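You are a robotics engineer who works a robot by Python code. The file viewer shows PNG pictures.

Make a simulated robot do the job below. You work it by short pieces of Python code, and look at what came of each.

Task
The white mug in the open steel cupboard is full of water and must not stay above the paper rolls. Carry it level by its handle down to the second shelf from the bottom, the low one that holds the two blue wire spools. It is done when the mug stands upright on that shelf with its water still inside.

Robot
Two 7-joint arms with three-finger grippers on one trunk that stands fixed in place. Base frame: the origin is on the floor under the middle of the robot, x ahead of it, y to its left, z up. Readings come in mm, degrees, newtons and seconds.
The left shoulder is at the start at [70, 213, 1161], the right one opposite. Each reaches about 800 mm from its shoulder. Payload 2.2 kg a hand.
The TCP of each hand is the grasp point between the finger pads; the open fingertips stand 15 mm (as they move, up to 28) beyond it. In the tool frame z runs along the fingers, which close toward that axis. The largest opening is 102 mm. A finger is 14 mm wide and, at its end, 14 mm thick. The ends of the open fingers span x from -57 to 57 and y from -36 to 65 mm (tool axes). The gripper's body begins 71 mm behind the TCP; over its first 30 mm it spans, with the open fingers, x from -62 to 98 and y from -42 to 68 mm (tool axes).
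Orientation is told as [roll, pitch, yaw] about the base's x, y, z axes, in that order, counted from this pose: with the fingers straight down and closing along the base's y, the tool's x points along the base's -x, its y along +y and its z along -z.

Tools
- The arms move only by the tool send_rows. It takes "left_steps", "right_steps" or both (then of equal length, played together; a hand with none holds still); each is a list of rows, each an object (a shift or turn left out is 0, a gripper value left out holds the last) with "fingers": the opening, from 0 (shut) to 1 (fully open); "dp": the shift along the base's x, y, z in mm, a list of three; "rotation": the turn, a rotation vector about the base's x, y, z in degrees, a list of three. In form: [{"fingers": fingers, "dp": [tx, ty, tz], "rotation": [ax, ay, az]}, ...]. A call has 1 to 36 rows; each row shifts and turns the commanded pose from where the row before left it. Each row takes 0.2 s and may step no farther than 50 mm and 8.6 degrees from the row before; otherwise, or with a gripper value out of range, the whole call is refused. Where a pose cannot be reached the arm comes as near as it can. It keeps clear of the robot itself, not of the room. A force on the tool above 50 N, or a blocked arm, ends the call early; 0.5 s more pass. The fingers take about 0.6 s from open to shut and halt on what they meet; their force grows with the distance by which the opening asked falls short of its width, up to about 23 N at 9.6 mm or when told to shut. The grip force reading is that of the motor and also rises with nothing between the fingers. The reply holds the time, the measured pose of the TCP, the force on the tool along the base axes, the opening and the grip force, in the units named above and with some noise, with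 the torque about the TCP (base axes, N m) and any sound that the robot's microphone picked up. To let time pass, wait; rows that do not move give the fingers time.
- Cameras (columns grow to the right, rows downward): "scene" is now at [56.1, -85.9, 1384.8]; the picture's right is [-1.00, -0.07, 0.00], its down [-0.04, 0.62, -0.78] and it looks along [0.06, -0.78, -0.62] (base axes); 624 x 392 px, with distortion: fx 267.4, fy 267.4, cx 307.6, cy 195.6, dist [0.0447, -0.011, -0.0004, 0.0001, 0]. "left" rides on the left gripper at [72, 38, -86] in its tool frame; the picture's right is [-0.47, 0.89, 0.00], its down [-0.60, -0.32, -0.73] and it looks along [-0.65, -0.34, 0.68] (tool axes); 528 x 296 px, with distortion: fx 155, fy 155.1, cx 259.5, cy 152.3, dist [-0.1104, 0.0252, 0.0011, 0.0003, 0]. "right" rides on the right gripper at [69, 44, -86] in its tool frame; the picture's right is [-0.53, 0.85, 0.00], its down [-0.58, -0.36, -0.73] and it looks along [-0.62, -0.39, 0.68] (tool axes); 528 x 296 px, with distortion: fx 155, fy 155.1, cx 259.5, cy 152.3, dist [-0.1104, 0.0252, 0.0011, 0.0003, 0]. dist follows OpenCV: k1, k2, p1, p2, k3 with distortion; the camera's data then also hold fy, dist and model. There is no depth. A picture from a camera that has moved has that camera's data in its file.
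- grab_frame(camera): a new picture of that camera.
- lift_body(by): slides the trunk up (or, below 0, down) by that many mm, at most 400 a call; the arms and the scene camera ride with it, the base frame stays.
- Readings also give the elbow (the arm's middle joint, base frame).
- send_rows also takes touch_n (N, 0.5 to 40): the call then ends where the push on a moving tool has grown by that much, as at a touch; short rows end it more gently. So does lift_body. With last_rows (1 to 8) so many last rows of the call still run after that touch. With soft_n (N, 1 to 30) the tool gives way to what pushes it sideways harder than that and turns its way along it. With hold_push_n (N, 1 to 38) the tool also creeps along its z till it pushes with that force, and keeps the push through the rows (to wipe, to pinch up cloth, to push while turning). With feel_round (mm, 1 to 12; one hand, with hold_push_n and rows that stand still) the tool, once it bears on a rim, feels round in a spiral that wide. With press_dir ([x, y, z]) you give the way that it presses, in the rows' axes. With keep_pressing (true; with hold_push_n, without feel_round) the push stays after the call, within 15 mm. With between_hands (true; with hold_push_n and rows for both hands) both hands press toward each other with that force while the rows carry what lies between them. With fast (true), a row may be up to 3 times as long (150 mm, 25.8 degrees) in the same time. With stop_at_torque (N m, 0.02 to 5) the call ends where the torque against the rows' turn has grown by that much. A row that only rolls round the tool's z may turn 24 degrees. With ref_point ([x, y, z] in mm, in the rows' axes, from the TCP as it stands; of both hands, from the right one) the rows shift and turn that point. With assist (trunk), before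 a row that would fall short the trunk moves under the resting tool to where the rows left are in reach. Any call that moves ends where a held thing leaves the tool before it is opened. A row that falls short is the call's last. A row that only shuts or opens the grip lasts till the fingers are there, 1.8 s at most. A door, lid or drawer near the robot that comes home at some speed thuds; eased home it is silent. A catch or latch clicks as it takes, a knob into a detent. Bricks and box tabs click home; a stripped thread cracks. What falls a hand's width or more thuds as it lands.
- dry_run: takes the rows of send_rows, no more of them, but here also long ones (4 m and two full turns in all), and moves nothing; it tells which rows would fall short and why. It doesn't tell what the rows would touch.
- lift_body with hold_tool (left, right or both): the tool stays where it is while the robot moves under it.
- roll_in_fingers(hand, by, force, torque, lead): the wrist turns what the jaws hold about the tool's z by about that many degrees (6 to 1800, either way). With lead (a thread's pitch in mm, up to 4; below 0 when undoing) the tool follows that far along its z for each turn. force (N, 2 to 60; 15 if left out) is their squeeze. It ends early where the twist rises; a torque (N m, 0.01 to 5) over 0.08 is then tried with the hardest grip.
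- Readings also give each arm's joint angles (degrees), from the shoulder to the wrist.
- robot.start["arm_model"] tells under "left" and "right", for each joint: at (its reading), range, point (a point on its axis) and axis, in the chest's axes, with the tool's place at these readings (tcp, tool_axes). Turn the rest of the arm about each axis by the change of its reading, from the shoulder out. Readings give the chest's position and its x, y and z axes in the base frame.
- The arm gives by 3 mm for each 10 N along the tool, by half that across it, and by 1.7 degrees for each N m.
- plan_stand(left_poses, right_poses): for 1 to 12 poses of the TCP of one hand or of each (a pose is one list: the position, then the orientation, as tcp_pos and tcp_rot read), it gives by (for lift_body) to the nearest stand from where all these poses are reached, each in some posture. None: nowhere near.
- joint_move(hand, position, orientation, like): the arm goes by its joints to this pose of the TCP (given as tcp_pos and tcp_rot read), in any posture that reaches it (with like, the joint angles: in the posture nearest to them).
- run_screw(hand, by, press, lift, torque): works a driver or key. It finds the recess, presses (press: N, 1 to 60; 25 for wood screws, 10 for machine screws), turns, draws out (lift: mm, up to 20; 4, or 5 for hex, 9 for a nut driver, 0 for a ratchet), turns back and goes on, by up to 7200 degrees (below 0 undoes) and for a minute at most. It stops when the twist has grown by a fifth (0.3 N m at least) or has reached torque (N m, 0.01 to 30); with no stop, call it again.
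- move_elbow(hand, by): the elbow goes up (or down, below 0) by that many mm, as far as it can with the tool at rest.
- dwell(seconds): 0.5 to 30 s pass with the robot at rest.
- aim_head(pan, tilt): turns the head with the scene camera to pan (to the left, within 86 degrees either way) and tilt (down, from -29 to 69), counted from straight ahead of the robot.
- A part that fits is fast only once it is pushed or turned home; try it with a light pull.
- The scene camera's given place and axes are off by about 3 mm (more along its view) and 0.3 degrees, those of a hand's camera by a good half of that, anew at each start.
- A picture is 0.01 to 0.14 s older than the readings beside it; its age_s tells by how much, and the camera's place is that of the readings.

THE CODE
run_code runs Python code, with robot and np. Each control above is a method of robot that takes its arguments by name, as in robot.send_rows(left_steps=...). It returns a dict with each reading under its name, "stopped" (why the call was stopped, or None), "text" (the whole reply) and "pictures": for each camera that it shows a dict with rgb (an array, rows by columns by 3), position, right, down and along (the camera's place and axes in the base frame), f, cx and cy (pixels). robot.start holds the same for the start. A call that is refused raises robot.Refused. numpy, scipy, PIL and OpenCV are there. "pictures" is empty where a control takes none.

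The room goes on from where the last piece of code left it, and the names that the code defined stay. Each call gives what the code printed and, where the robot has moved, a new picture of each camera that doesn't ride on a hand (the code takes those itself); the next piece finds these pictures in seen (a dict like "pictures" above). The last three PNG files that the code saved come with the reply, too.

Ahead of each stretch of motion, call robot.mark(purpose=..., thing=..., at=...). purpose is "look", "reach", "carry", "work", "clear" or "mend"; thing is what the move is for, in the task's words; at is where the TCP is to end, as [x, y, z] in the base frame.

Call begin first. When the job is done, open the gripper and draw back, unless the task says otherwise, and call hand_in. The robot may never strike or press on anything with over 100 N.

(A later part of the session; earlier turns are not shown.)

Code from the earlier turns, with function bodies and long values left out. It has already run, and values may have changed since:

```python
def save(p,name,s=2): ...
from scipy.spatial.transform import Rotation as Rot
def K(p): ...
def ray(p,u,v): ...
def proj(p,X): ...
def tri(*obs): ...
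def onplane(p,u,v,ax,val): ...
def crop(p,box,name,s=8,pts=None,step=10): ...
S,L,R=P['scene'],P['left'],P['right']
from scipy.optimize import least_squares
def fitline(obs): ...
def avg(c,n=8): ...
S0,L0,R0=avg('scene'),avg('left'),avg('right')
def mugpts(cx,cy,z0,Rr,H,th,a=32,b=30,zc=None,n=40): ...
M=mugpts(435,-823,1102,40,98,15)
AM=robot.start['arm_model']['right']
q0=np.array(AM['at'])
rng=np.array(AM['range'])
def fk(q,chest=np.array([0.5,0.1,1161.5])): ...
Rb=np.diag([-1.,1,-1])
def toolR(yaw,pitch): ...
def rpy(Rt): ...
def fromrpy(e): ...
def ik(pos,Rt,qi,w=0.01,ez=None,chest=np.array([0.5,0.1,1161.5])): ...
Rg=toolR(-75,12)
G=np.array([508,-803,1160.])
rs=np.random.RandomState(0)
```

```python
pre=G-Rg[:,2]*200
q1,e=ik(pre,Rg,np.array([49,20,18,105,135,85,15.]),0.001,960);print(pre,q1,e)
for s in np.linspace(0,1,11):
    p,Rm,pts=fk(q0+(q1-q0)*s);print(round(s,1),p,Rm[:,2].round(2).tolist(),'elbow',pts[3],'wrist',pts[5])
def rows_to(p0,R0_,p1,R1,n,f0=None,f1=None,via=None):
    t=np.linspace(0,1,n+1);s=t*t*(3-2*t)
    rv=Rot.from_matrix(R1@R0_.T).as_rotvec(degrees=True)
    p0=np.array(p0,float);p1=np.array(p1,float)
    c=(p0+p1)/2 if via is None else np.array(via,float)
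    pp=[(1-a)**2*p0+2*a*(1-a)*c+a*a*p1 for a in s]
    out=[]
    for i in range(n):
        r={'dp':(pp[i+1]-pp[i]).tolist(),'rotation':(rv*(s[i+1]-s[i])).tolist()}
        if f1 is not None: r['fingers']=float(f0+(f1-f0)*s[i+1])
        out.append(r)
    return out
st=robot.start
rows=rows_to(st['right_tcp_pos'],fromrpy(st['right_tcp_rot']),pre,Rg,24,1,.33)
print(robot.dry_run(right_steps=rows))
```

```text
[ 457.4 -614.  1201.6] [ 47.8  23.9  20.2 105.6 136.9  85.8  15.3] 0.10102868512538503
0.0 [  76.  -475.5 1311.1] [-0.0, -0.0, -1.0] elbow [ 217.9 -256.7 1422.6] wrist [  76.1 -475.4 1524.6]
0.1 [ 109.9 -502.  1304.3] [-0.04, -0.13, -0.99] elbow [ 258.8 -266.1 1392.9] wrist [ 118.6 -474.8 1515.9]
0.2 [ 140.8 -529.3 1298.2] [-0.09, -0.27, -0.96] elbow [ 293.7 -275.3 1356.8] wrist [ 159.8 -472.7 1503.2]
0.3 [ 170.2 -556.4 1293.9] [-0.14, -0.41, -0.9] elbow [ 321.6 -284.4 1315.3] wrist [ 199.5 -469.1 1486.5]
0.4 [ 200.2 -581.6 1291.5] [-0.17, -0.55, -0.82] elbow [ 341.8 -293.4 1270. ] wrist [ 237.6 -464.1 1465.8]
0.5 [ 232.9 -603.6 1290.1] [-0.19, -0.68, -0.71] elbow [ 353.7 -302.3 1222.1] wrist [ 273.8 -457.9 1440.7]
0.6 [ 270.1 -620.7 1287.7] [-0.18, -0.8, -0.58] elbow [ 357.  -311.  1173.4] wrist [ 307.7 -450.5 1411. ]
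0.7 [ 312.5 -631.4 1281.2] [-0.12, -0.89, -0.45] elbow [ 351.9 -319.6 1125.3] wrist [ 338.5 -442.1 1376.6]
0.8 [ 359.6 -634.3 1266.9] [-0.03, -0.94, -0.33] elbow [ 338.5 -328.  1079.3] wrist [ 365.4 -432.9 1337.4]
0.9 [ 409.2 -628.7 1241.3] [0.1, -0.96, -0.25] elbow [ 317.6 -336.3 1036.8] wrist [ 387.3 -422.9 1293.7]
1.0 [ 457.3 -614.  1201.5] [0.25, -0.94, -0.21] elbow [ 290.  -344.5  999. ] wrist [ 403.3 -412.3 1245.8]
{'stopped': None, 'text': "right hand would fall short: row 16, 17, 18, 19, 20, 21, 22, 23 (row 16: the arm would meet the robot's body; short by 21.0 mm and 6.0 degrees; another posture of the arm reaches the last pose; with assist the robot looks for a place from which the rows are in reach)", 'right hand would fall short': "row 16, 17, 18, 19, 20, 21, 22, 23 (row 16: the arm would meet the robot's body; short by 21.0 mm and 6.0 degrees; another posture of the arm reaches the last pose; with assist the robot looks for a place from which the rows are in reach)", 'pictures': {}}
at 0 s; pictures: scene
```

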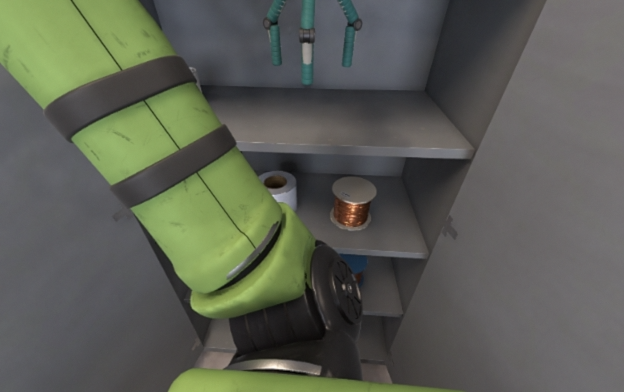

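```python
pre=G-Rg[:,2]*240
q1,e=ik(pre,Rg,np.array([45,28,12,110,138,92,18.]),0.02);print(pre,q1,e)
for s in np.linspace(0,1,11):
    p,Rm,pts=fk(q0+(q1-q0)*s);print(round(s,1),p,'cam',p+Rm@[98,60,-86],'tips',p+Rm@[57,-36,20],'elbow',pts[3])
print(ray(R0,0,295),ray(R0,140,295),ray(L0,135,295))
```

```text
[ 447.2 -576.2 1209.9] [ 46.3  26.9  13.1 112.  137.6  95.8  17.5] 0.0005353329649405214
0.0 [  76.  -475.5 1311.1] cam [ -22.  -415.5 1397.1] tips [  19.  -511.5 1291.1] elbow [ 217.9 -256.7 1422.6]
0.1 [ 108.5 -497.6 1302.6] cam [  11.2 -431.  1384.4] tips [  52.1 -537.1 1288.6] elbow [ 259.  -267.4 1392.4]
0.2 [ 137.2 -521.1 1295.6] cam [  40.7 -448.4 1373.1] tips [  82.1 -564.4 1289.7] elbow [ 293.9 -277.9 1355.6]
0.3 [ 163.7 -544.9 1291.3] cam [  67.8 -467.4 1364.8] tips [ 111.5 -591.7 1295.7] elbow [ 321.6 -288.3 1313.5]
0.4 [ 190.6 -567.2 1290.2] cam [  94.5 -487.3 1360.7] tips [ 143.6 -616.9 1306.5] elbow [ 341.2 -298.4 1267.5]
0.5 [ 220.6 -586.3 1291.3] cam [ 123.7 -506.6 1361. ] tips [ 181.9 -637.3 1320.3] elbow [ 352.3 -308.4 1219.2]
0.6 [ 256.  -600.3 1292.1] cam [ 158.3 -523.5 1364. ] tips [ 229.1 -650.6 1333.2] elbow [ 354.6 -318.2 1170.1]
0.7 [ 298.  -607.4 1288.9] cam [ 200.7 -536.  1366.6] tips [ 286.5 -654.6 1339.8] elbow [ 348.2 -327.8 1122. ]
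0.8 [ 346.1 -606.3 1277.1] cam [ 251.8 -542.4 1364.3] tips [ 352.5 -647.5 1333.7] elbow [ 333.5 -337.3 1076.3]
0.9 [ 397.5 -596.1 1251.9] cam [ 310.4 -540.8 1351.7] tips [ 422.8 -628.4 1309. ] elbow [ 311.2 -346.5 1034.6]
1.0 [ 447.2 -576.2 1209.9] cam [ 372.8 -530.2 1323.6] tips [ 490.1 -597.3 1261.5] elbow [ 282.2 -355.6  998. ]
(array([   5.8, -432.2, 1395.7]), array([ 0.1, -1. ,  0. ])) (array([   5.8, -432.2, 1395.7]), array([ 0.4, -0.9,  0. ])) (array([ 338.5,   -5.1, 1398.7]), array([ 0.5, -0.9,  0. ]))
at 0 s; pictures: none, as the robot has not moved
```

```python
robot.mark(purpose='reach',thing='handle of the white mug',at=pre.tolist())
r=robot.joint_move(hand='right',position=pre.tolist(),orientation=rpy(Rg).tolist(),like=q1.tolist())
print(r['text'])
S1,R1,L1=avg('scene'),avg('right'),avg('left')
save(R1,'a.png',2);save(S1,'b.png',2);save(L1,'c.png',2)
```

```text
Traceback (most recent call last):
  File "code9", line 3, in <module>
    r=robot.joint_move(hand='right',position=pre.tolist(),orientation=rpy(Rg).tolist(),like=q1.tolist())
Refused: it found no way there; nothing moved
at 0 s; pictures: scene
```

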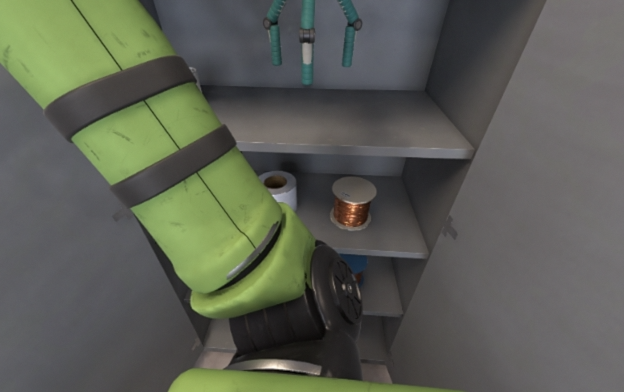

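```python
def rows_from(poses,fs=None):
    out=[]
    for i in range(len(poses)-1):
        (pa,Ra),(pb,Rb_)=poses[i],poses[i+1]
        r={'dp':(np.array(pb)-pa).tolist(),'rotation':Rot.from_matrix(Rb_@Ra.T).as_rotvec(degrees=True).tolist()}
        if fs is not None:r['fingers']=float(fs[i+1])
        out.append(r)
    return out
t=np.linspace(0,1,27);s=t*t*(3-2*t)
p0=np.array(st['right_tcp_pos']);Rs=fromrpy(st['right_tcp_rot'])
for back in(240,180,130):
    pre=G-Rg[:,2]*back
    q1,e=ik(pre,Rg,np.array([45,28,12,110,138,92,18.]),0.02)
    poses=[fk(q0+(q1-q0)*a)[:2] for a in s]
    print(back,'jointlike',robot.dry_run(right_steps=rows_from(poses))['text'])
    print(back,'straight',robot.dry_run(right_steps=rows_to(p0,Rs,pre,Rg,24))['text'])
    print(robot.plan_stand(right_poses=[list(pre)+list(rpy(Rg))])['text'])
```

```text
240 jointlike every row is in reach
240 straight every row is in reach
by: 0.0
180 jointlike every row is in reach
180 straight every row is in reach
by: 0.0
130 jointlike every row is in reach
130 straight every row is in reach
by: 0.0
at 0 s; pictures: scene
```

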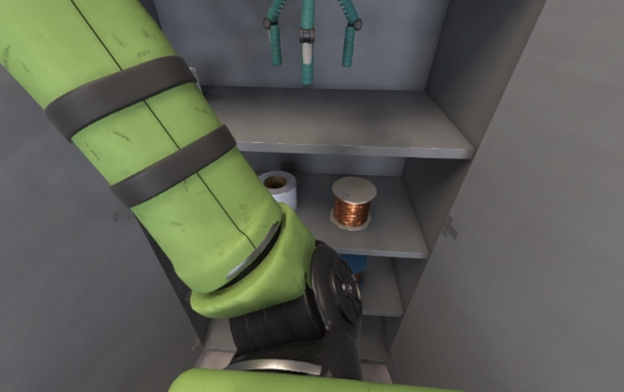

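```python
def simrows(q,rows):
    p,Rm,_=fk(q)
    for i,r in enumerate(rows):
        p=p+r['dp'];Rm=Rot.from_rotvec(r['rotation'],degrees=True).as_matrix()@Rm
        q,e=ik(p,Rm,q,0.02)
        if i%4==3 or i==len(rows)-1: print('   ',i,q,fk(q)[2][3],round(e,1))
    return q
pre=G-Rg[:,2]*170
q1,e=ik(pre,Rg,np.array([45,28,12,110,138,92,18.]),0.02)
poses=[fk(q0+(q1-q0)*a)[:2] for a in s]
ra=rows_from(poses,1-.67*s);simrows(q0,ra);print(robot.dry_run(right_steps=ra)['text'])
rb=rows_to(p0,Rs,pre,Rg,24,1,.33);simrows(q0,rb);print(robot.dry_run(right_steps=rb)['text'])
for p,Rm in poses[::2]: print(p,p+Rm@[98,60,-86],p+Rm@[50,0,-215])
```

```text
3 [143.8   3.3  53.1  91.6  32.9 102.4  55.6] [ 233.8 -253.2 1413.6] 0.0
    7 [135.3   1.1  57.3  93.   42.   90.   56.8] [ 271.3 -243.2 1386.3] 0.0
    11 [123.8  -2.3  62.6  95.   51.4  69.4  52.2] [ 314.5 -226.4 1340.6] 0.0
    15 [113.   -7.3  70.2  97.1  60.7  44.7  38.4] [ 345.3 -201.8 1288.7] 0.0
    19 [110.8 -12.5  85.6  98.9  72.   19.6  12.3] [ 350.9 -175.7 1270. ] 0.0
    23 [127.   -9.2 115.8 100.   61.3  -9.2  -4.3] [ 319.2 -190.6 1333. ] 0.0
    25 [128.1  -8.1 118.8 100.1  57.7 -12.   -4.2] [ 316.9 -195.6 1336.9] 0.0
every row is in reach
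    3 [142.1   0.6  54.6  94.   31.6 100.5  51.7] [ 242.4 -239.7 1409.6] 0.0
    7 [131.   -7.7  61.9 100.   39.2  85.6  45.6] [ 289.7 -197.9 1370.1] 0.0
    11 [119.1 -16.2  70.6 104.9  49.9  63.6  36. ] [ 325.5 -155.3 1314.5] 0.0
    15 [111.3 -19.7  81.3 106.   63.2  37.5  20.1] [ 342.5 -138.4 1272. ] 0.0
    19 [116.9 -16.1 100.9 102.8  80.5   8.4 -10.5] [ 338.4 -156.6 1291.2] 0.0
    23 [129.7  -7.2 120.6 100.1  60.3 -13.6  -8.5] [ 312.6 -199.7 1343.2] 0.0
every row is in reach
[  76.  -475.5 1311.1] [ -22.  -415.5 1397.1] [  26.1 -475.4 1526.1]
[  81.9 -480.6 1310. ] [ -15.8 -419.3 1395.3] [  33.4 -476.2 1525.2]
[  97.8 -494.9 1306.8] [   0.7 -430.1 1390.3] [  53.6 -478.2 1522.4]
[ 120.4 -517.2 1302.2] [  24.4 -447.4 1383. ] [  83.9 -480.6 1516.8]
[ 147.  -545.6 1297.8] [  52.3 -470.5 1375.2] [ 121.6 -482.7 1507.9]
[ 176.9 -577.3 1295.3] [  83.  -498.1 1369.5] [ 164.4 -483.6 1494.8]
[ 211.3 -608.3 1295.1] [ 117.4 -527.4 1367.5] [ 210.3 -482.9 1476.7]
[ 252.3 -634.2 1295. ] [ 158.  -554.9 1368.6] [ 257.1 -480.2 1453.1]
[ 300.1 -651.4 1290.4] [ 205.8 -577.  1369. ] [ 301.9 -475.3 1423.5]
[ 350.7 -658.7 1276.8] [ 258.5 -591.3 1363.7] [ 341.6 -468.9 1389.2]
[ 397.7 -657.6 1253.9] [ 309.8 -597.9 1350.5] [ 373.5 -462.  1353.4]
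[ 434.3 -651.5 1226.9] [ 352.5 -598.8 1332.3] [ 395.9 -455.6 1320.9]
[ 457.2 -645.1 1204.4] [ 380.5 -597.3 1315.9] [ 408.9 -451.  1297.7]
[ 465.  -642.4 1195.3] [ 390.5 -596.3 1309.1] [ 413.2 -449.3 1289. ]
at 0 s; pictures: scene
```

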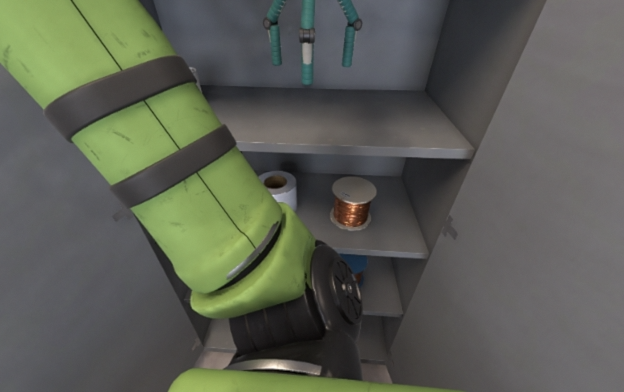

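```python
robot.mark(purpose='reach',thing='handle of the white mug',at=pre.tolist())
r=robot.send_rows(right_steps=ra)
print(r['text'])
S1,R1,L1=avg('scene'),avg('right'),avg('left')
save(R1,'a.png',2);save(S1,'b.png',2);save(L1,'c.png',2)
```

```text
time: 5.7
left_tcp_pos: [411.0, -42.2, 1311.3]
left_tcp_rot: [-0.1, -0.1, 0.1]
left_ft_force: [-0.2, 0.6, 0.6]
left_torque: [0.04, -0.03, -0.02]
left_width: 99.9
left_finger_force: 0.0
left_joint angles: [140.9, -7.1, -100.2, 42.6, -41.9, 115.2, -123.7]
left_elbow: [261.6, 145.6, 1387.7]
right_tcp_pos: [463.8, -641.4, 1195.1]
right_tcp_rot: [-0.5, 78.1, 104.5]
right_ft_force: [0.1, -0.2, 0.0]
right_torque: [-0.04, -0.05, 0.06]
right_width: 32.2
right_finger_force: 0.1
right_joint angles: [131.1, -6.5, 122.4, 100.2, 62.8, -15.1, -12.2]
right_elbow: [309.0, -204.6, 1345.6]
right joints allow a turn about the tool's z of: [210.0, -360.0]
trunk travel left (down, up): [-698.0, 242.0]
chest position: [0.1, 0.2, 1161.4]
chest axes: [[1.0, 0.0, 0.0004], [0.0, 1.0, -0.0001], [-0.0004, 0.0001, 1.0]]
head pan, tilt: [-85.9, 38.3]
at 6 s; pictures: scene, a.png, b.png, c.png
```

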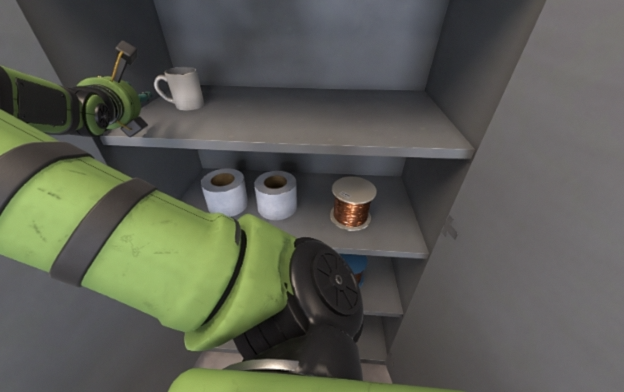

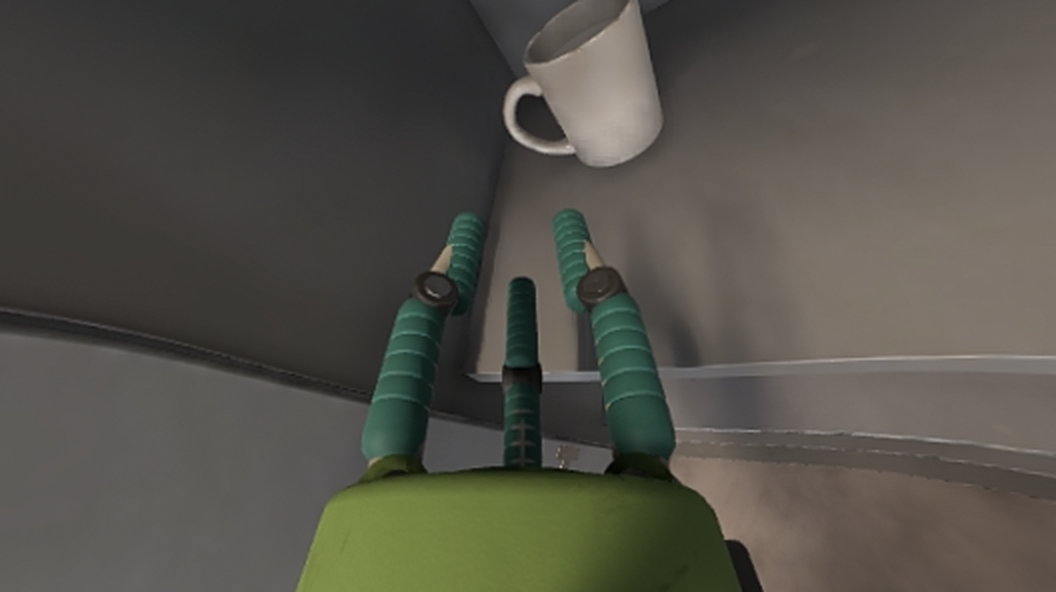

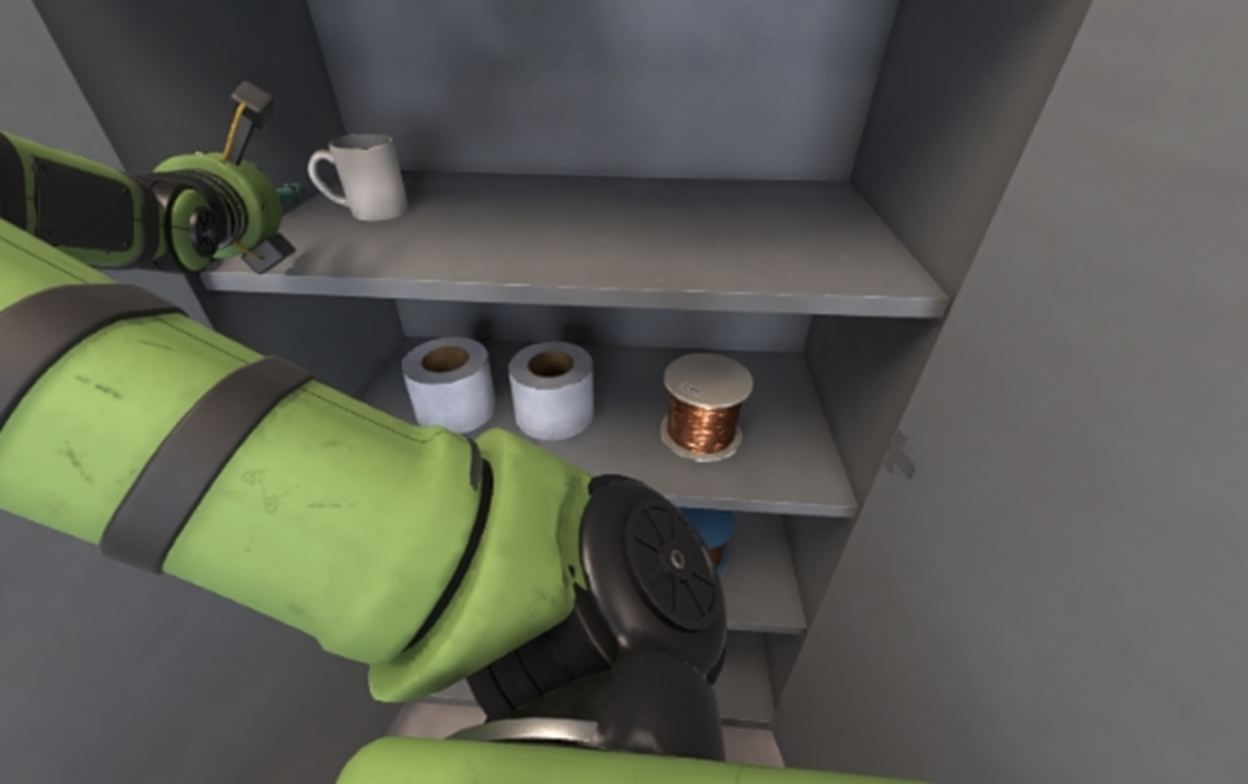

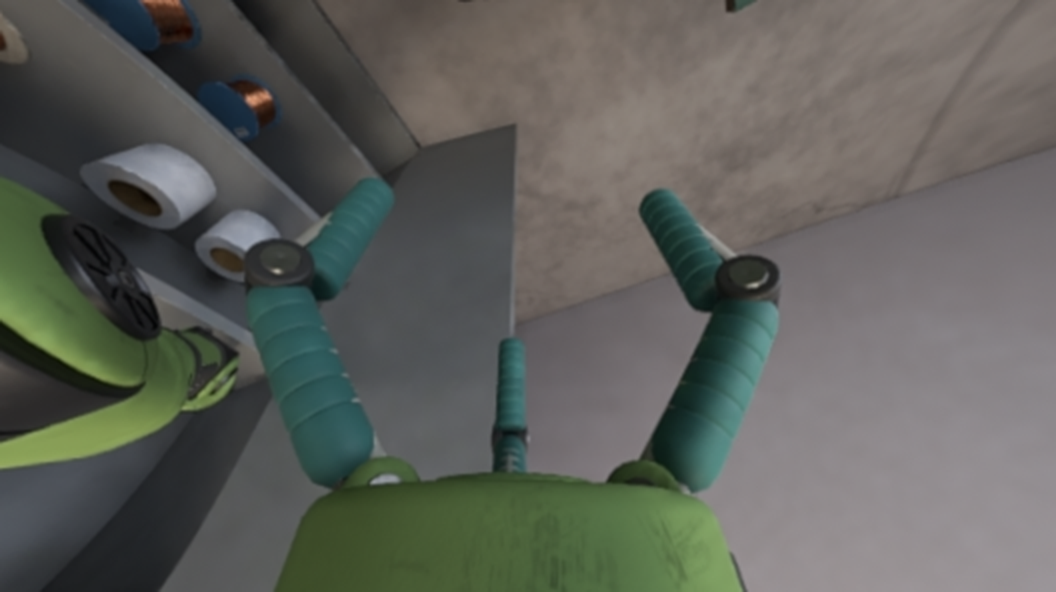

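```python
crop(R1,(240,0,345,95),'a.png',11,None,5)
crop(S1,(145,55,215,120),'b.png',15,None,5)
crop(S1,(60,30,170,150),'c.png',9,None,10)
def cur(r): return np.array(r['right_tcp_pos']),fromrpy(r['right_tcp_rot'])
pc,Rc=cur(r)
for u,v in[(130,136.5),(147.5,125),(121,128),(139,116)]:
    o,d=ray(S1,u,v);o=Rc.T@(o-pc);d=Rc.T@d
    print((u,v),[o+d*(z-o[2])/d[2] for z in(-70,-90,-110,-130)])
for u,v in[(365,270),(373,273),(380,295)]:
    o,d=ray(R1,u,v);o=Rc.T@(o-pc);d=Rc.T@d
    print((u,v),[o+d*(x-o[0])/d[0] for x in(0,-30,-60)])
```

```text
(130, 136.5) [array([-71.3,  -3.3, -70. ]), array([-67.1,   5.2, -90. ]), array([ -62.9,   13.7, -110. ]), array([ -58.8,   22.2, -130. ])]
(147.5, 125) [array([-51.1,  34.5, -70. ]), array([-47.6,  41.7, -90. ]), array([ -44.1,   49. , -110. ]), array([ -40.6,   56.2, -130. ])]
(121, 128) [array([-53.8, -13.7, -70. ]), array([-50.2,  -4.9, -90. ]), array([ -46.6,    4. , -110. ]), array([ -43. ,   12.8, -130. ])]
(139, 116) [array([-33.2,  24.6, -70. ]), array([-30.3,  32.1, -90. ]), array([ -27.4,   39.7, -110. ]), array([ -24.5,   47.2, -130. ])]
(365, 270) [array([  0. ,  39.7, -83.3]), array([-30. ,  38.6, -82. ]), array([-60. ,  37.5, -80.7])]
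(373, 273) [array([  0. ,  41.7, -84.3]), array([-30. ,  41.4, -83.4]), array([-60. ,  41.1, -82.5])]
(380, 295) [array([  0. ,  41.3, -89.5]), array([-30. ,  40.9, -90.9]), array([-60. ,  40.5, -92.3])]
at 6 s; pictures: a.png, b.png, c.png
```

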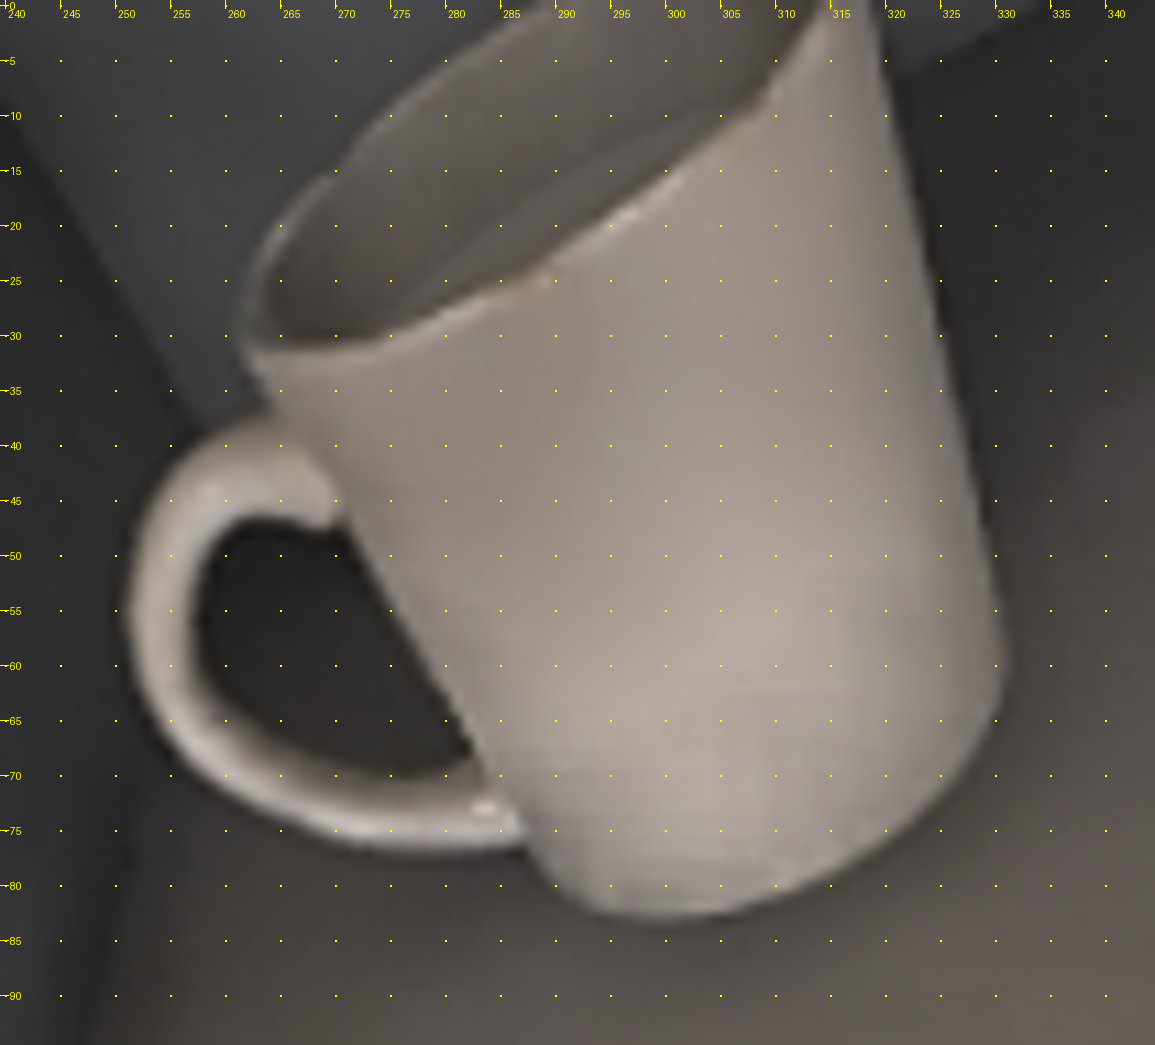

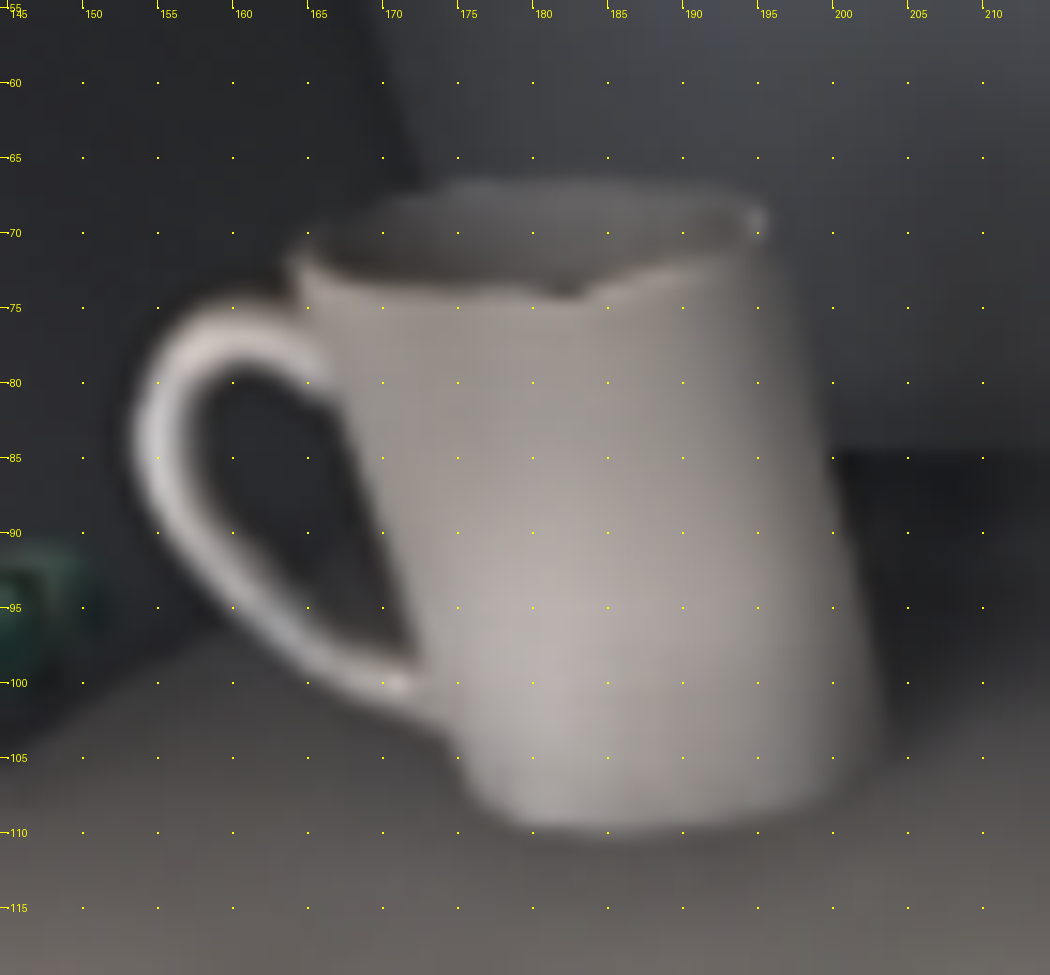

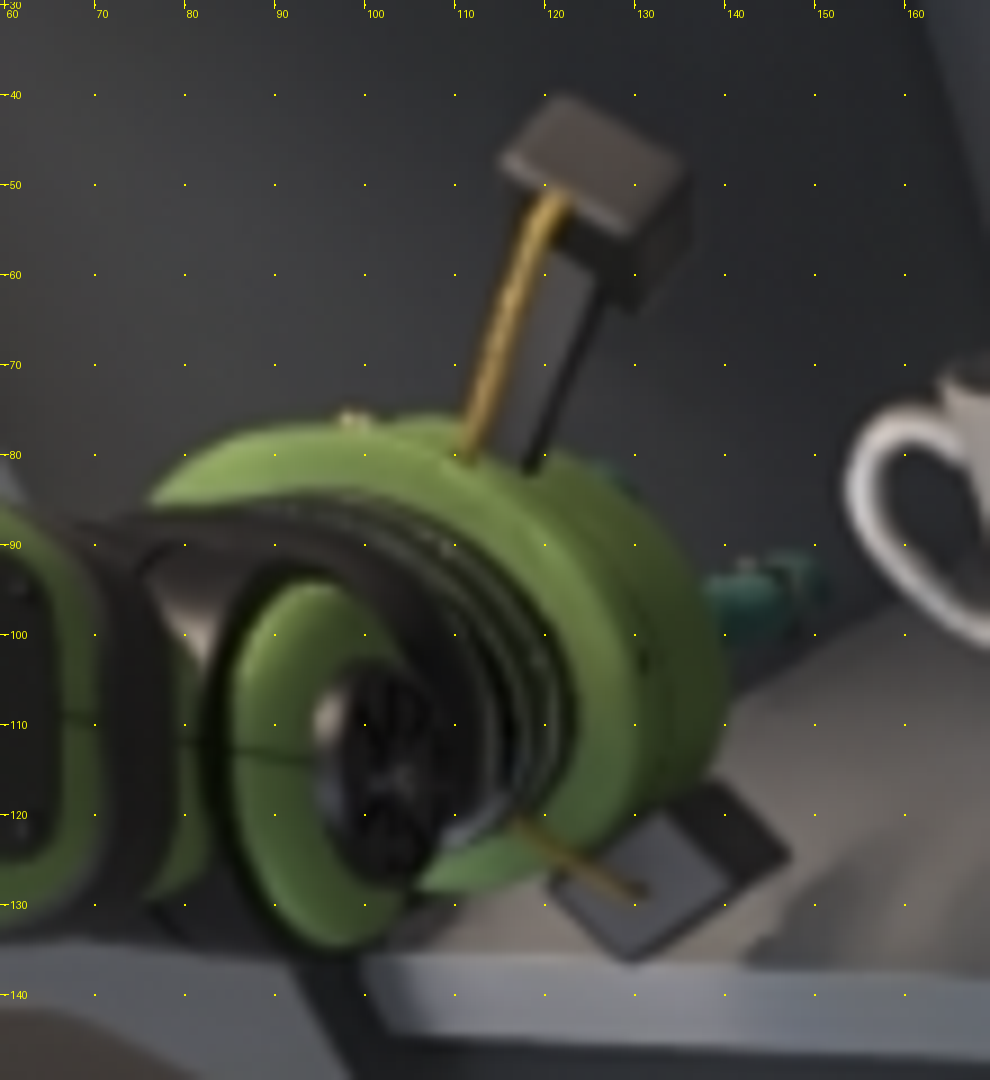

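```python
views={'R1':R1,'S1':S1,'L0':L0,'R0':R0}
hp={'R1':[(268,43),(262,42),(256.5,46),(254,55),(255.5,63.5),(260,69),(268,72.5),(276,73.5),(284,72.7)],
'S1':[(165.5,78.5),(160.5,76.7),(156.5,78.7),(155.2,84),(156.8,89),(161.2,94.3),(166,98.5),(171,100.3)],
'L0':[(84.5,200),(86,202.5),(89,203.3),(94,202),(98,198.5),(99.3,193.5),(98.3,189.5),(95.3,187)],
'R0':[(243,220.5),(246,218.7),(247,215),(246.1,211),(244.4,207)]}
rimp={'R1':[(262,30),(264.5,21.5),(270,14.5),(277,8),(287,1),(267,32),(275,30.5),(283,27),(296,19),(305,12),(310,7),(314.5,1)],
'S1':[(164.3,71.5),(170,68.5),(176,67),(185,66.7),(192,67.3),(195,69.2),(189,72.6),(178,74.4),(170,74.1)],
'L0':[(48.7,199.2),(55,197.3),(65,198.7),(75,202),(79.5,205.3),(70,206.2),(58,203.5)],
'R0':[(220.7,219),(226,216.6),(232,216.3),(238,217.8),(238,222.8),(232,223.6),(225,222.2)]}
sil={'R1':[(271,47),(277,57.5),(283,68),(318.7,1),(323,21),(327,40),(330.5,56)],'S1':[(167.3,82),(172.3,97),(197.3,75),(200,86),(203,100)],'R0':[(241.6,215),(242.5,200),(221,215),(223.3,200)],'L0':[(55,193.4),(68,181.7),(88,196),(93,190)]}
def adj(p,w):
    q=dict(p);B=np.c_[p['right'],p['down'],p['along']]@Rot.from_rotvec(w,degrees=True).as_matrix()
    q['right'],q['down'],q['along']=B.T;return q
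def inplane(p,uv,cx,cy,th):
    u=np.array([np.cos(np.radians(th)),np.sin(np.radians(th)),0]);n=np.array([-u[1],u[0],0]);c=np.array([cx,cy,0])
    o,d=ray(p,*uv);X=o+d*((c-o)@n)/(d@n);return np.array([(X-c)@u,X[2]])
def res(x):
    cx,cy,zt,Rr,th=x[:5];W={'R':x[5:8],'S':x[8:11],'L':x[11:14]};co=x[14:]
    out=list(x[5:8]/.15)+list(x[8:11]/.3)+list(x[11:14]/.2)
    for k,p in views.items():
        p=adj(p,W[k[0]]);sg=np.linalg.norm(p['position']-[cx,cy,zt])/p['f']*.4
        t=np.linspace(0,2*np.pi,720);c=proj(p,np.c_[cx+(Rr-1.5)*np.cos(t),cy+(Rr-1.5)*np.sin(t),np.full(720,zt)])
        for uv in rimp.get(k,[]): out.append(np.linalg.norm(c-uv,axis=1).min()/.5)
        for uv in sil.get(k,[]):
            o,d=ray(p,*uv);d=d[:2]/np.linalg.norm(d[:2]);e=np.array([cx,cy])-o[:2];out.append((abs(d[0]*e[1]-d[1]*e[0])-Rr)/sg)
        for uv in hp[k]:
            a=inplane(p,uv,cx,cy,th)-[50,1160];ang=np.arctan2(a[1],a[0])
            out.append((np.linalg.norm(a)-np.polyval(co,ang))/sg)
    return np.array(out)
f=least_squares(res,np.r_[437,-820,1200,39,15,np.zeros(9),0,0,0,0,0,0,28],diff_step=None,x_scale=1)
np.set_printoptions(precision=2)
print(f.x,np.sqrt(np.mean(f.fun**2)));print(np.sqrt(np.diag(np.linalg.inv(f.jac.T@f.jac)))[:5])
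cx,cy,zt,Rr,th=f.x[:5];W={'R':f.x[5:8],'S':f.x[8:11],'L':f.x[11:14]}
np.set_printoptions(precision=1)
for k in views: print(k,[inplane(adj(views[k],W[k[0]]),uv,cx,cy,th).round(1).tolist() for uv in hp[k]])
pa=adj(R1,W['R'])
print('inner',[inplane(pa,uv,cx,cy,th).round(1).tolist() for uv in[(269,47.7),(263,46.3),(258.5,49.5),(257,56),(258.5,63),(262,67),(269,69.7),(276,70.5),(282,69)]])
print('outer',[inplane(pa,uv,cx,cy,th).round(1).tolist() for uv in[(263,37.5),(257,40.5),(253,46),(251,55),(252.5,64),(258,70.5),(266,74.7),(276,77),(286,76.5)]])
print('water',[ (z,np.linalg.norm(onplane(pa,290,16,2,z)[:2]-[cx,cy]).round(1)) for z in(1185,1180,1175,1170)])
```

```text
[ 445.11 -834.93 1195.89   39.25   18.38   -0.09    0.23    0.02   -0.11    0.22    0.13   -0.05    0.37   -0.23   -0.01   -0.19    0.14   -0.78    2.93
   -1.13   21.98] 0.5987656822063889
[0.7  1.74 0.61 0.28 1.64]
R1 [[40.3, 1176.3], [47.0, 1182.7], [56.7, 1182.7], [66.9, 1173.9], [72.3, 1161.3], [71.2, 1149.0], [63.3, 1135.6], [52.7, 1125.6], [40.4, 1118.5]]
S1 [[41.4, 1178.0], [52.0, 1183.0], [63.1, 1178.6], [70.5, 1165.7], [70.9, 1152.9], [64.7, 1138.6], [56.4, 1126.7], [45.3, 1121.0]]
L0 [[38.8, 1175.1], [47.6, 1182.1], [56.8, 1182.2], [67.3, 1173.4], [71.2, 1157.4], [64.6, 1138.2], [53.4, 1124.8], [39.8, 1119.1]]
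R0 [[54.2, 1184.7], [68.1, 1174.4], [72.1, 1158.2], [66.6, 1142.6], [56.9, 1127.8]]
inner [[42.3, 1169.6], [48.9, 1176.6], [56.9, 1176.7], [63.9, 1169.8], [67.9, 1159.1], [66.7, 1150.0], [59.4, 1138.9], [50.3, 1130.5], [40.4, 1126.7]]
outer [[42.6, 1187.0], [52.0, 1188.6], [60.9, 1185.7], [70.7, 1176.6], [76.6, 1163.5], [75.3, 1148.8], [68.1, 1134.2], [55.8, 1119.8], [40.4, 1109.8]]
water [(1185, np.float64(12.9)), (1180, np.float64(27.0)), (1175, np.float64(41.1)), (1170, np.float64(55.3))]
at 6 s; pictures: none, as the robot has not moved
```

```python
uh=np.array([np.cos(np.radians(th)),np.sin(np.radians(th)),0])
Rg2=toolR(th-90,12);G2=np.array([cx,cy,1158])+74*uh;print(G2)
o,d=ray(R1,284.5,104.5);o=Rc.T@(o-pc);d=Rc.T@d;print('tip',o+d*(3-o[0])/d[0])
o,d=ray(R1,291,157);o=Rc.T@(o-pc);d=Rc.T@d;print('pad root',o+d*(-3-o[0])/d[0])
qc=np.array(r['right_joint angles'])
cmdp,cmdR=pre.copy(),Rg.copy()
def lin(p0,R0_,p1,R1_,n):
    rv=Rot.from_matrix(R1_@R0_.T).as_rotvec(degrees=True)
    return [{'dp':((np.array(p1)-p0)/n).tolist(),'rotation':(rv/n).tolist()} for _ in range(n)]
for tx,ty,yaw in[(480,-525,th-90),(440,-525,th-90),(400,-525,th-90),(480,-510,-60),(440,-510,-60),(480,-540,-85)]:
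    T=np.array([tx,ty,1180.]);RT=toolR(yaw,12)
    rows=lin(cmdp,cmdR,G2,Rg2,8)+lin(G2,Rg2,G2+[0,0,22],Rg2,2)+lin(G2+[0,0,22],Rg2,T,RT,18)
    print(tx,ty,yaw,robot.dry_run(right_steps=rows)['text']);simrows(qc,rows)
```

```text
[ 515.3 -811.6 1158. ]
tip [ 3.  25.5 25. ]
pad root [ -3.   20.7 -24.1]
480 -525 -71.62470627731281 every row is in reach
    3 [124.3   9.2 120.9  80.3  61.2 -11.9 -13.7] [ 321.7 -285.6 1314.6] 0.0
    7 [100.9  23.3  98.3  48.7  69.8   9.4   4.6] [ 332.4 -358.4 1207.7] 0.0
    11 [111.3  16.5 107.4  61.   66.1   2.8  -5.6] [ 335.9 -325.  1255.5] 0.0
    15 [122.7   6.9 119.2  80.2  57.3  -9.7  -7.6] [ 327.5 -274.3 1309.8] 0.0
    19 [127.1  -3.5 122.7  94.3  56.8 -14.3  -5.7] [ 321.2 -218.7 1331.6] 0.0
    23 [128.5 -15.4 123.8 105.2  61.4 -14.4  -4.9] [ 313.  -156.2 1333.9] 0.0
    27 [135.9 -23.  133.4 113.3  77.6 -20.2 -20. ] [ 283.5 -114.5 1353. ] 0.0
440 -525 -71.62470627731281 right hand would fall short: row 28 (row 28: the arm would meet the robot's body; short by 9.0 mm and 0.0 degrees; another posture of the arm reaches the last pose; with assist the robot looks for a place from which the rows are in reach)
    3 [124.3   9.2 120.9  80.3  61.2 -11.9 -13.7] [ 321.7 -285.6 1314.6] 0.0
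    7 [100.9  23.3  98.3  48.7  69.8   9.4   4.6] [ 332.4 -358.4 1207.7] 0.0
    11 [113.7  16.8 110.4  62.5  63.6   0.5  -6.8] [ 331.8 -326.3 1265.1] 0.0
    15 [126.9   8.2 122.4  83.7  51.9 -13.6  -6.9] [ 315.9 -279.9 1326.2] 0.0
    19 [132.8  -1.5 126.5  99.5  50.  -19.9  -4.3] [ 303.7 -228.3 1354.4] 0.0
    23 [136.5 -12.4 129.5 112.3  52.7 -22.2  -2.4] [ 290.  -170.2 1365.9] 0.0
    27 [141.2 -23.  135.  122.4  61.8 -23.3  -6.6] [ 265.3 -114.  1371.2] 0.0
400 -525 -71.62470627731281 every row is in reach
    3 [124.3   9.2 120.9  80.3  61.2 -11.9 -13.7] [ 321.7 -285.6 1314.6] 0.0
    7 [100.9  23.3  98.3  48.7  69.8   9.4   4.6] [ 332.4 -358.4 1207.7] 0.0
    11 [104.9  14.4  97.3  63.9 102.2  10.3 -30.6] [ 346.9 -315.7 1231.4] 0.1
    15 [ 97.2  -0.1  86.3  86.9 126.7  22.5 -44.7] [ 369.6 -241.1 1201. ] 0.0
    19 [ 94.5 -12.4  82.9 104.4 131.8  28.1 -49. ] [ 369.9 -176.  1188.8] 0.0
    23 [ 85.4 -23.   72.5 118.9 128.2  36.7 -41.2] [ 358.6 -120.6 1146.9] 0.0
    27 [ 61.1 -23.   44.9 130.9 120.5  58.1 -21.9] [ 330.4 -114.  1041.4] 0.0
480 -510 -60 every row is in reach
    3 [124.3   9.2 120.9  80.3  61.2 -11.9 -13.7] [ 321.7 -285.6 1314.6] 0.0
    7 [100.9  23.3  98.3  48.7  69.8   9.4   4.6] [ 332.4 -358.4 1207.7] 0.0
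    11 [116.1  17.7 114.   62.5  60.1  -1.8  -7.9] [ 326.4 -330.1 1273.9] 0.0
    15 [130.9  10.9 127.5  83.6  44.9 -17.   -7.1] [ 302.7 -292.6 1339.2] 0.0
    19 [138.2   3.  132.9  99.4  40.5 -24.7  -4.2] [ 285.3 -250.  1372. ] 0.0
    23 [143.2  -5.7 137.5 112.   40.6 -29.1  -1.8] [ 268.5 -202.2 1390.5] 0.0
    27 [147.4 -15.6 142.8 121.9  43.7 -30.6  -0. ] [ 248.9 -148.8 1397.7] 0.0
440 -510 -60 every row is in reach
    3 [124.3   9.2 120.9  80.3  61.2 -11.9 -13.7] [ 321.7 -285.6 1314.6] 0.0
    7 [100.9  23.3  98.3  48.7  69.8   9.4   4.6] [ 332.4 -358.4 1207.7] 0.0
    11 [118.1  18.2 116.1  63.9  57.2  -3.6  -7.8] [ 322.2 -331.6 1281.5] 0.0
    15 [133.9  11.8 128.8  86.9  40.9 -19.7  -6.1] [ 292.4 -296.8 1350.1] 0.0
    19 [142.2   4.4 133.6 104.3  35.9 -28.2  -3.1] [ 269.4 -256.8 1385.8] 0.0
    23 [148.3  -3.9 138.2 118.6  35.2 -33.7  -0.5] [ 247.6 -211.6 1407.3] 0.0
    27 [153.7 -13.4 144.1 130.4  37.6 -36.2   1.8] [ 223.3 -159.8 1417.6] 0.0
480 -540 -85 every row is in reach
    3 [124.3   9.2 120.9  80.3  61.2 -11.9 -13.7] [ 321.7 -285.6 1314.6] 0.0
    7 [100.9  23.3  98.3  48.7  69.8   9.4   4.6] [ 332.4 -358.4 1207.7] 0.0
    11 [105.8  15.7  99.8  59.3  69.1   8.1   0.8] [ 343.8 -322.2 1233.7] 0.0
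    15 [106.7   2.5  99.8  75.8  69.8   6.4   1.6] [ 359.4 -254.4 1242.8] 0.0
    19 [101.7  -9.9  93.1  87.3  69.1  11.8   9.7] [ 366.6 -189.5 1221. ] 0.0
    23 [ 95.  -20.8  84.7  95.6  64.9  19.9  20.2] [ 361.2 -132.6 1189.7] 0.0
    27 [ 71.3 -23.   52.9 101.   80.9  46.1  19.8] [ 347.5 -116.5 1085.8] 0.0
at 6 s; pictures: scene
```

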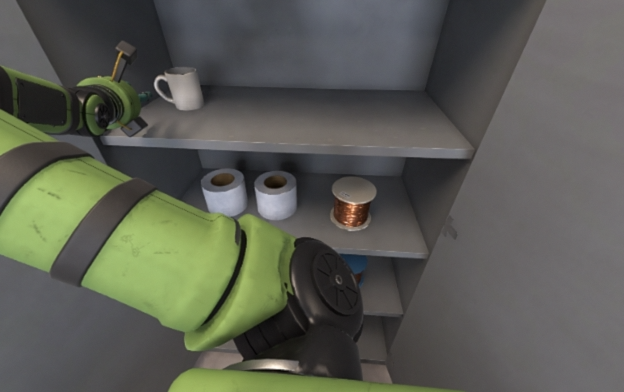

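```python
pre2=G2-Rg2[:,2]*50
rows=rows_to(cmdp,cmdR,pre2,Rg2,9,.33,.27)
robot.mark(purpose='reach',thing='handle of the white mug',at=G2.tolist())
r=robot.send_rows(right_steps=rows);cmdp,cmdR=pre2.copy(),Rg2.copy()
def show(r): print('\n'.join(l for l in r['text'].split('\n') if not l.startswith('left')))
show(r)
S2,R2=avg('scene'),avg('right')
hc=np.array([[40.3,1176.3],[47,1182.5],[56.7,1182.5],[66.9,1173.7],[71.8,1161],[70.5,1149],[63.3,1135.6],[52.7,1125.3],[40.4,1118.7]])
H3=np.array([np.array([cx,cy,z])+a*uh for a,z in hc])
crop(R2,(210,0,380,160),'a.png',7,proj(adj(R2,W['R']),H3),10)
crop(S2,(110,35,215,125),'b.png',10,proj(adj(S2,W['S']),H3),10)
```

```text
time: 7.9
right_tcp_pos: [500.1, -765.9, 1165.8]
right_tcp_rot: [0.5, 78.2, 108.6]
right_ft_force: [0.2, 0.3, 0.1]
right_torque: [-0.02, -0.01, 0.02]
right_width: 26.6
right_finger_force: 0.1
right_joint angles: [119.9, 16.5, 119.9, 69.4, 60.4, -8.9, -13.2]
right_elbow: [320.1, -322.9, 1289.7]
right joints allow a turn about the tool's z of: [220.0, -360.0]
trunk travel left (down, up): [-698.0, 242.0]
chest position: [0.5, 0.1, 1161.6]
chest axes: [[1.0, 0.0, 0.0], [0.0, 1.0, 0.0], [0.0, 0.0, 1.0]]
head pan, tilt: [-85.9, 38.3]
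at 8 s; pictures: scene, a.png, b.png
```

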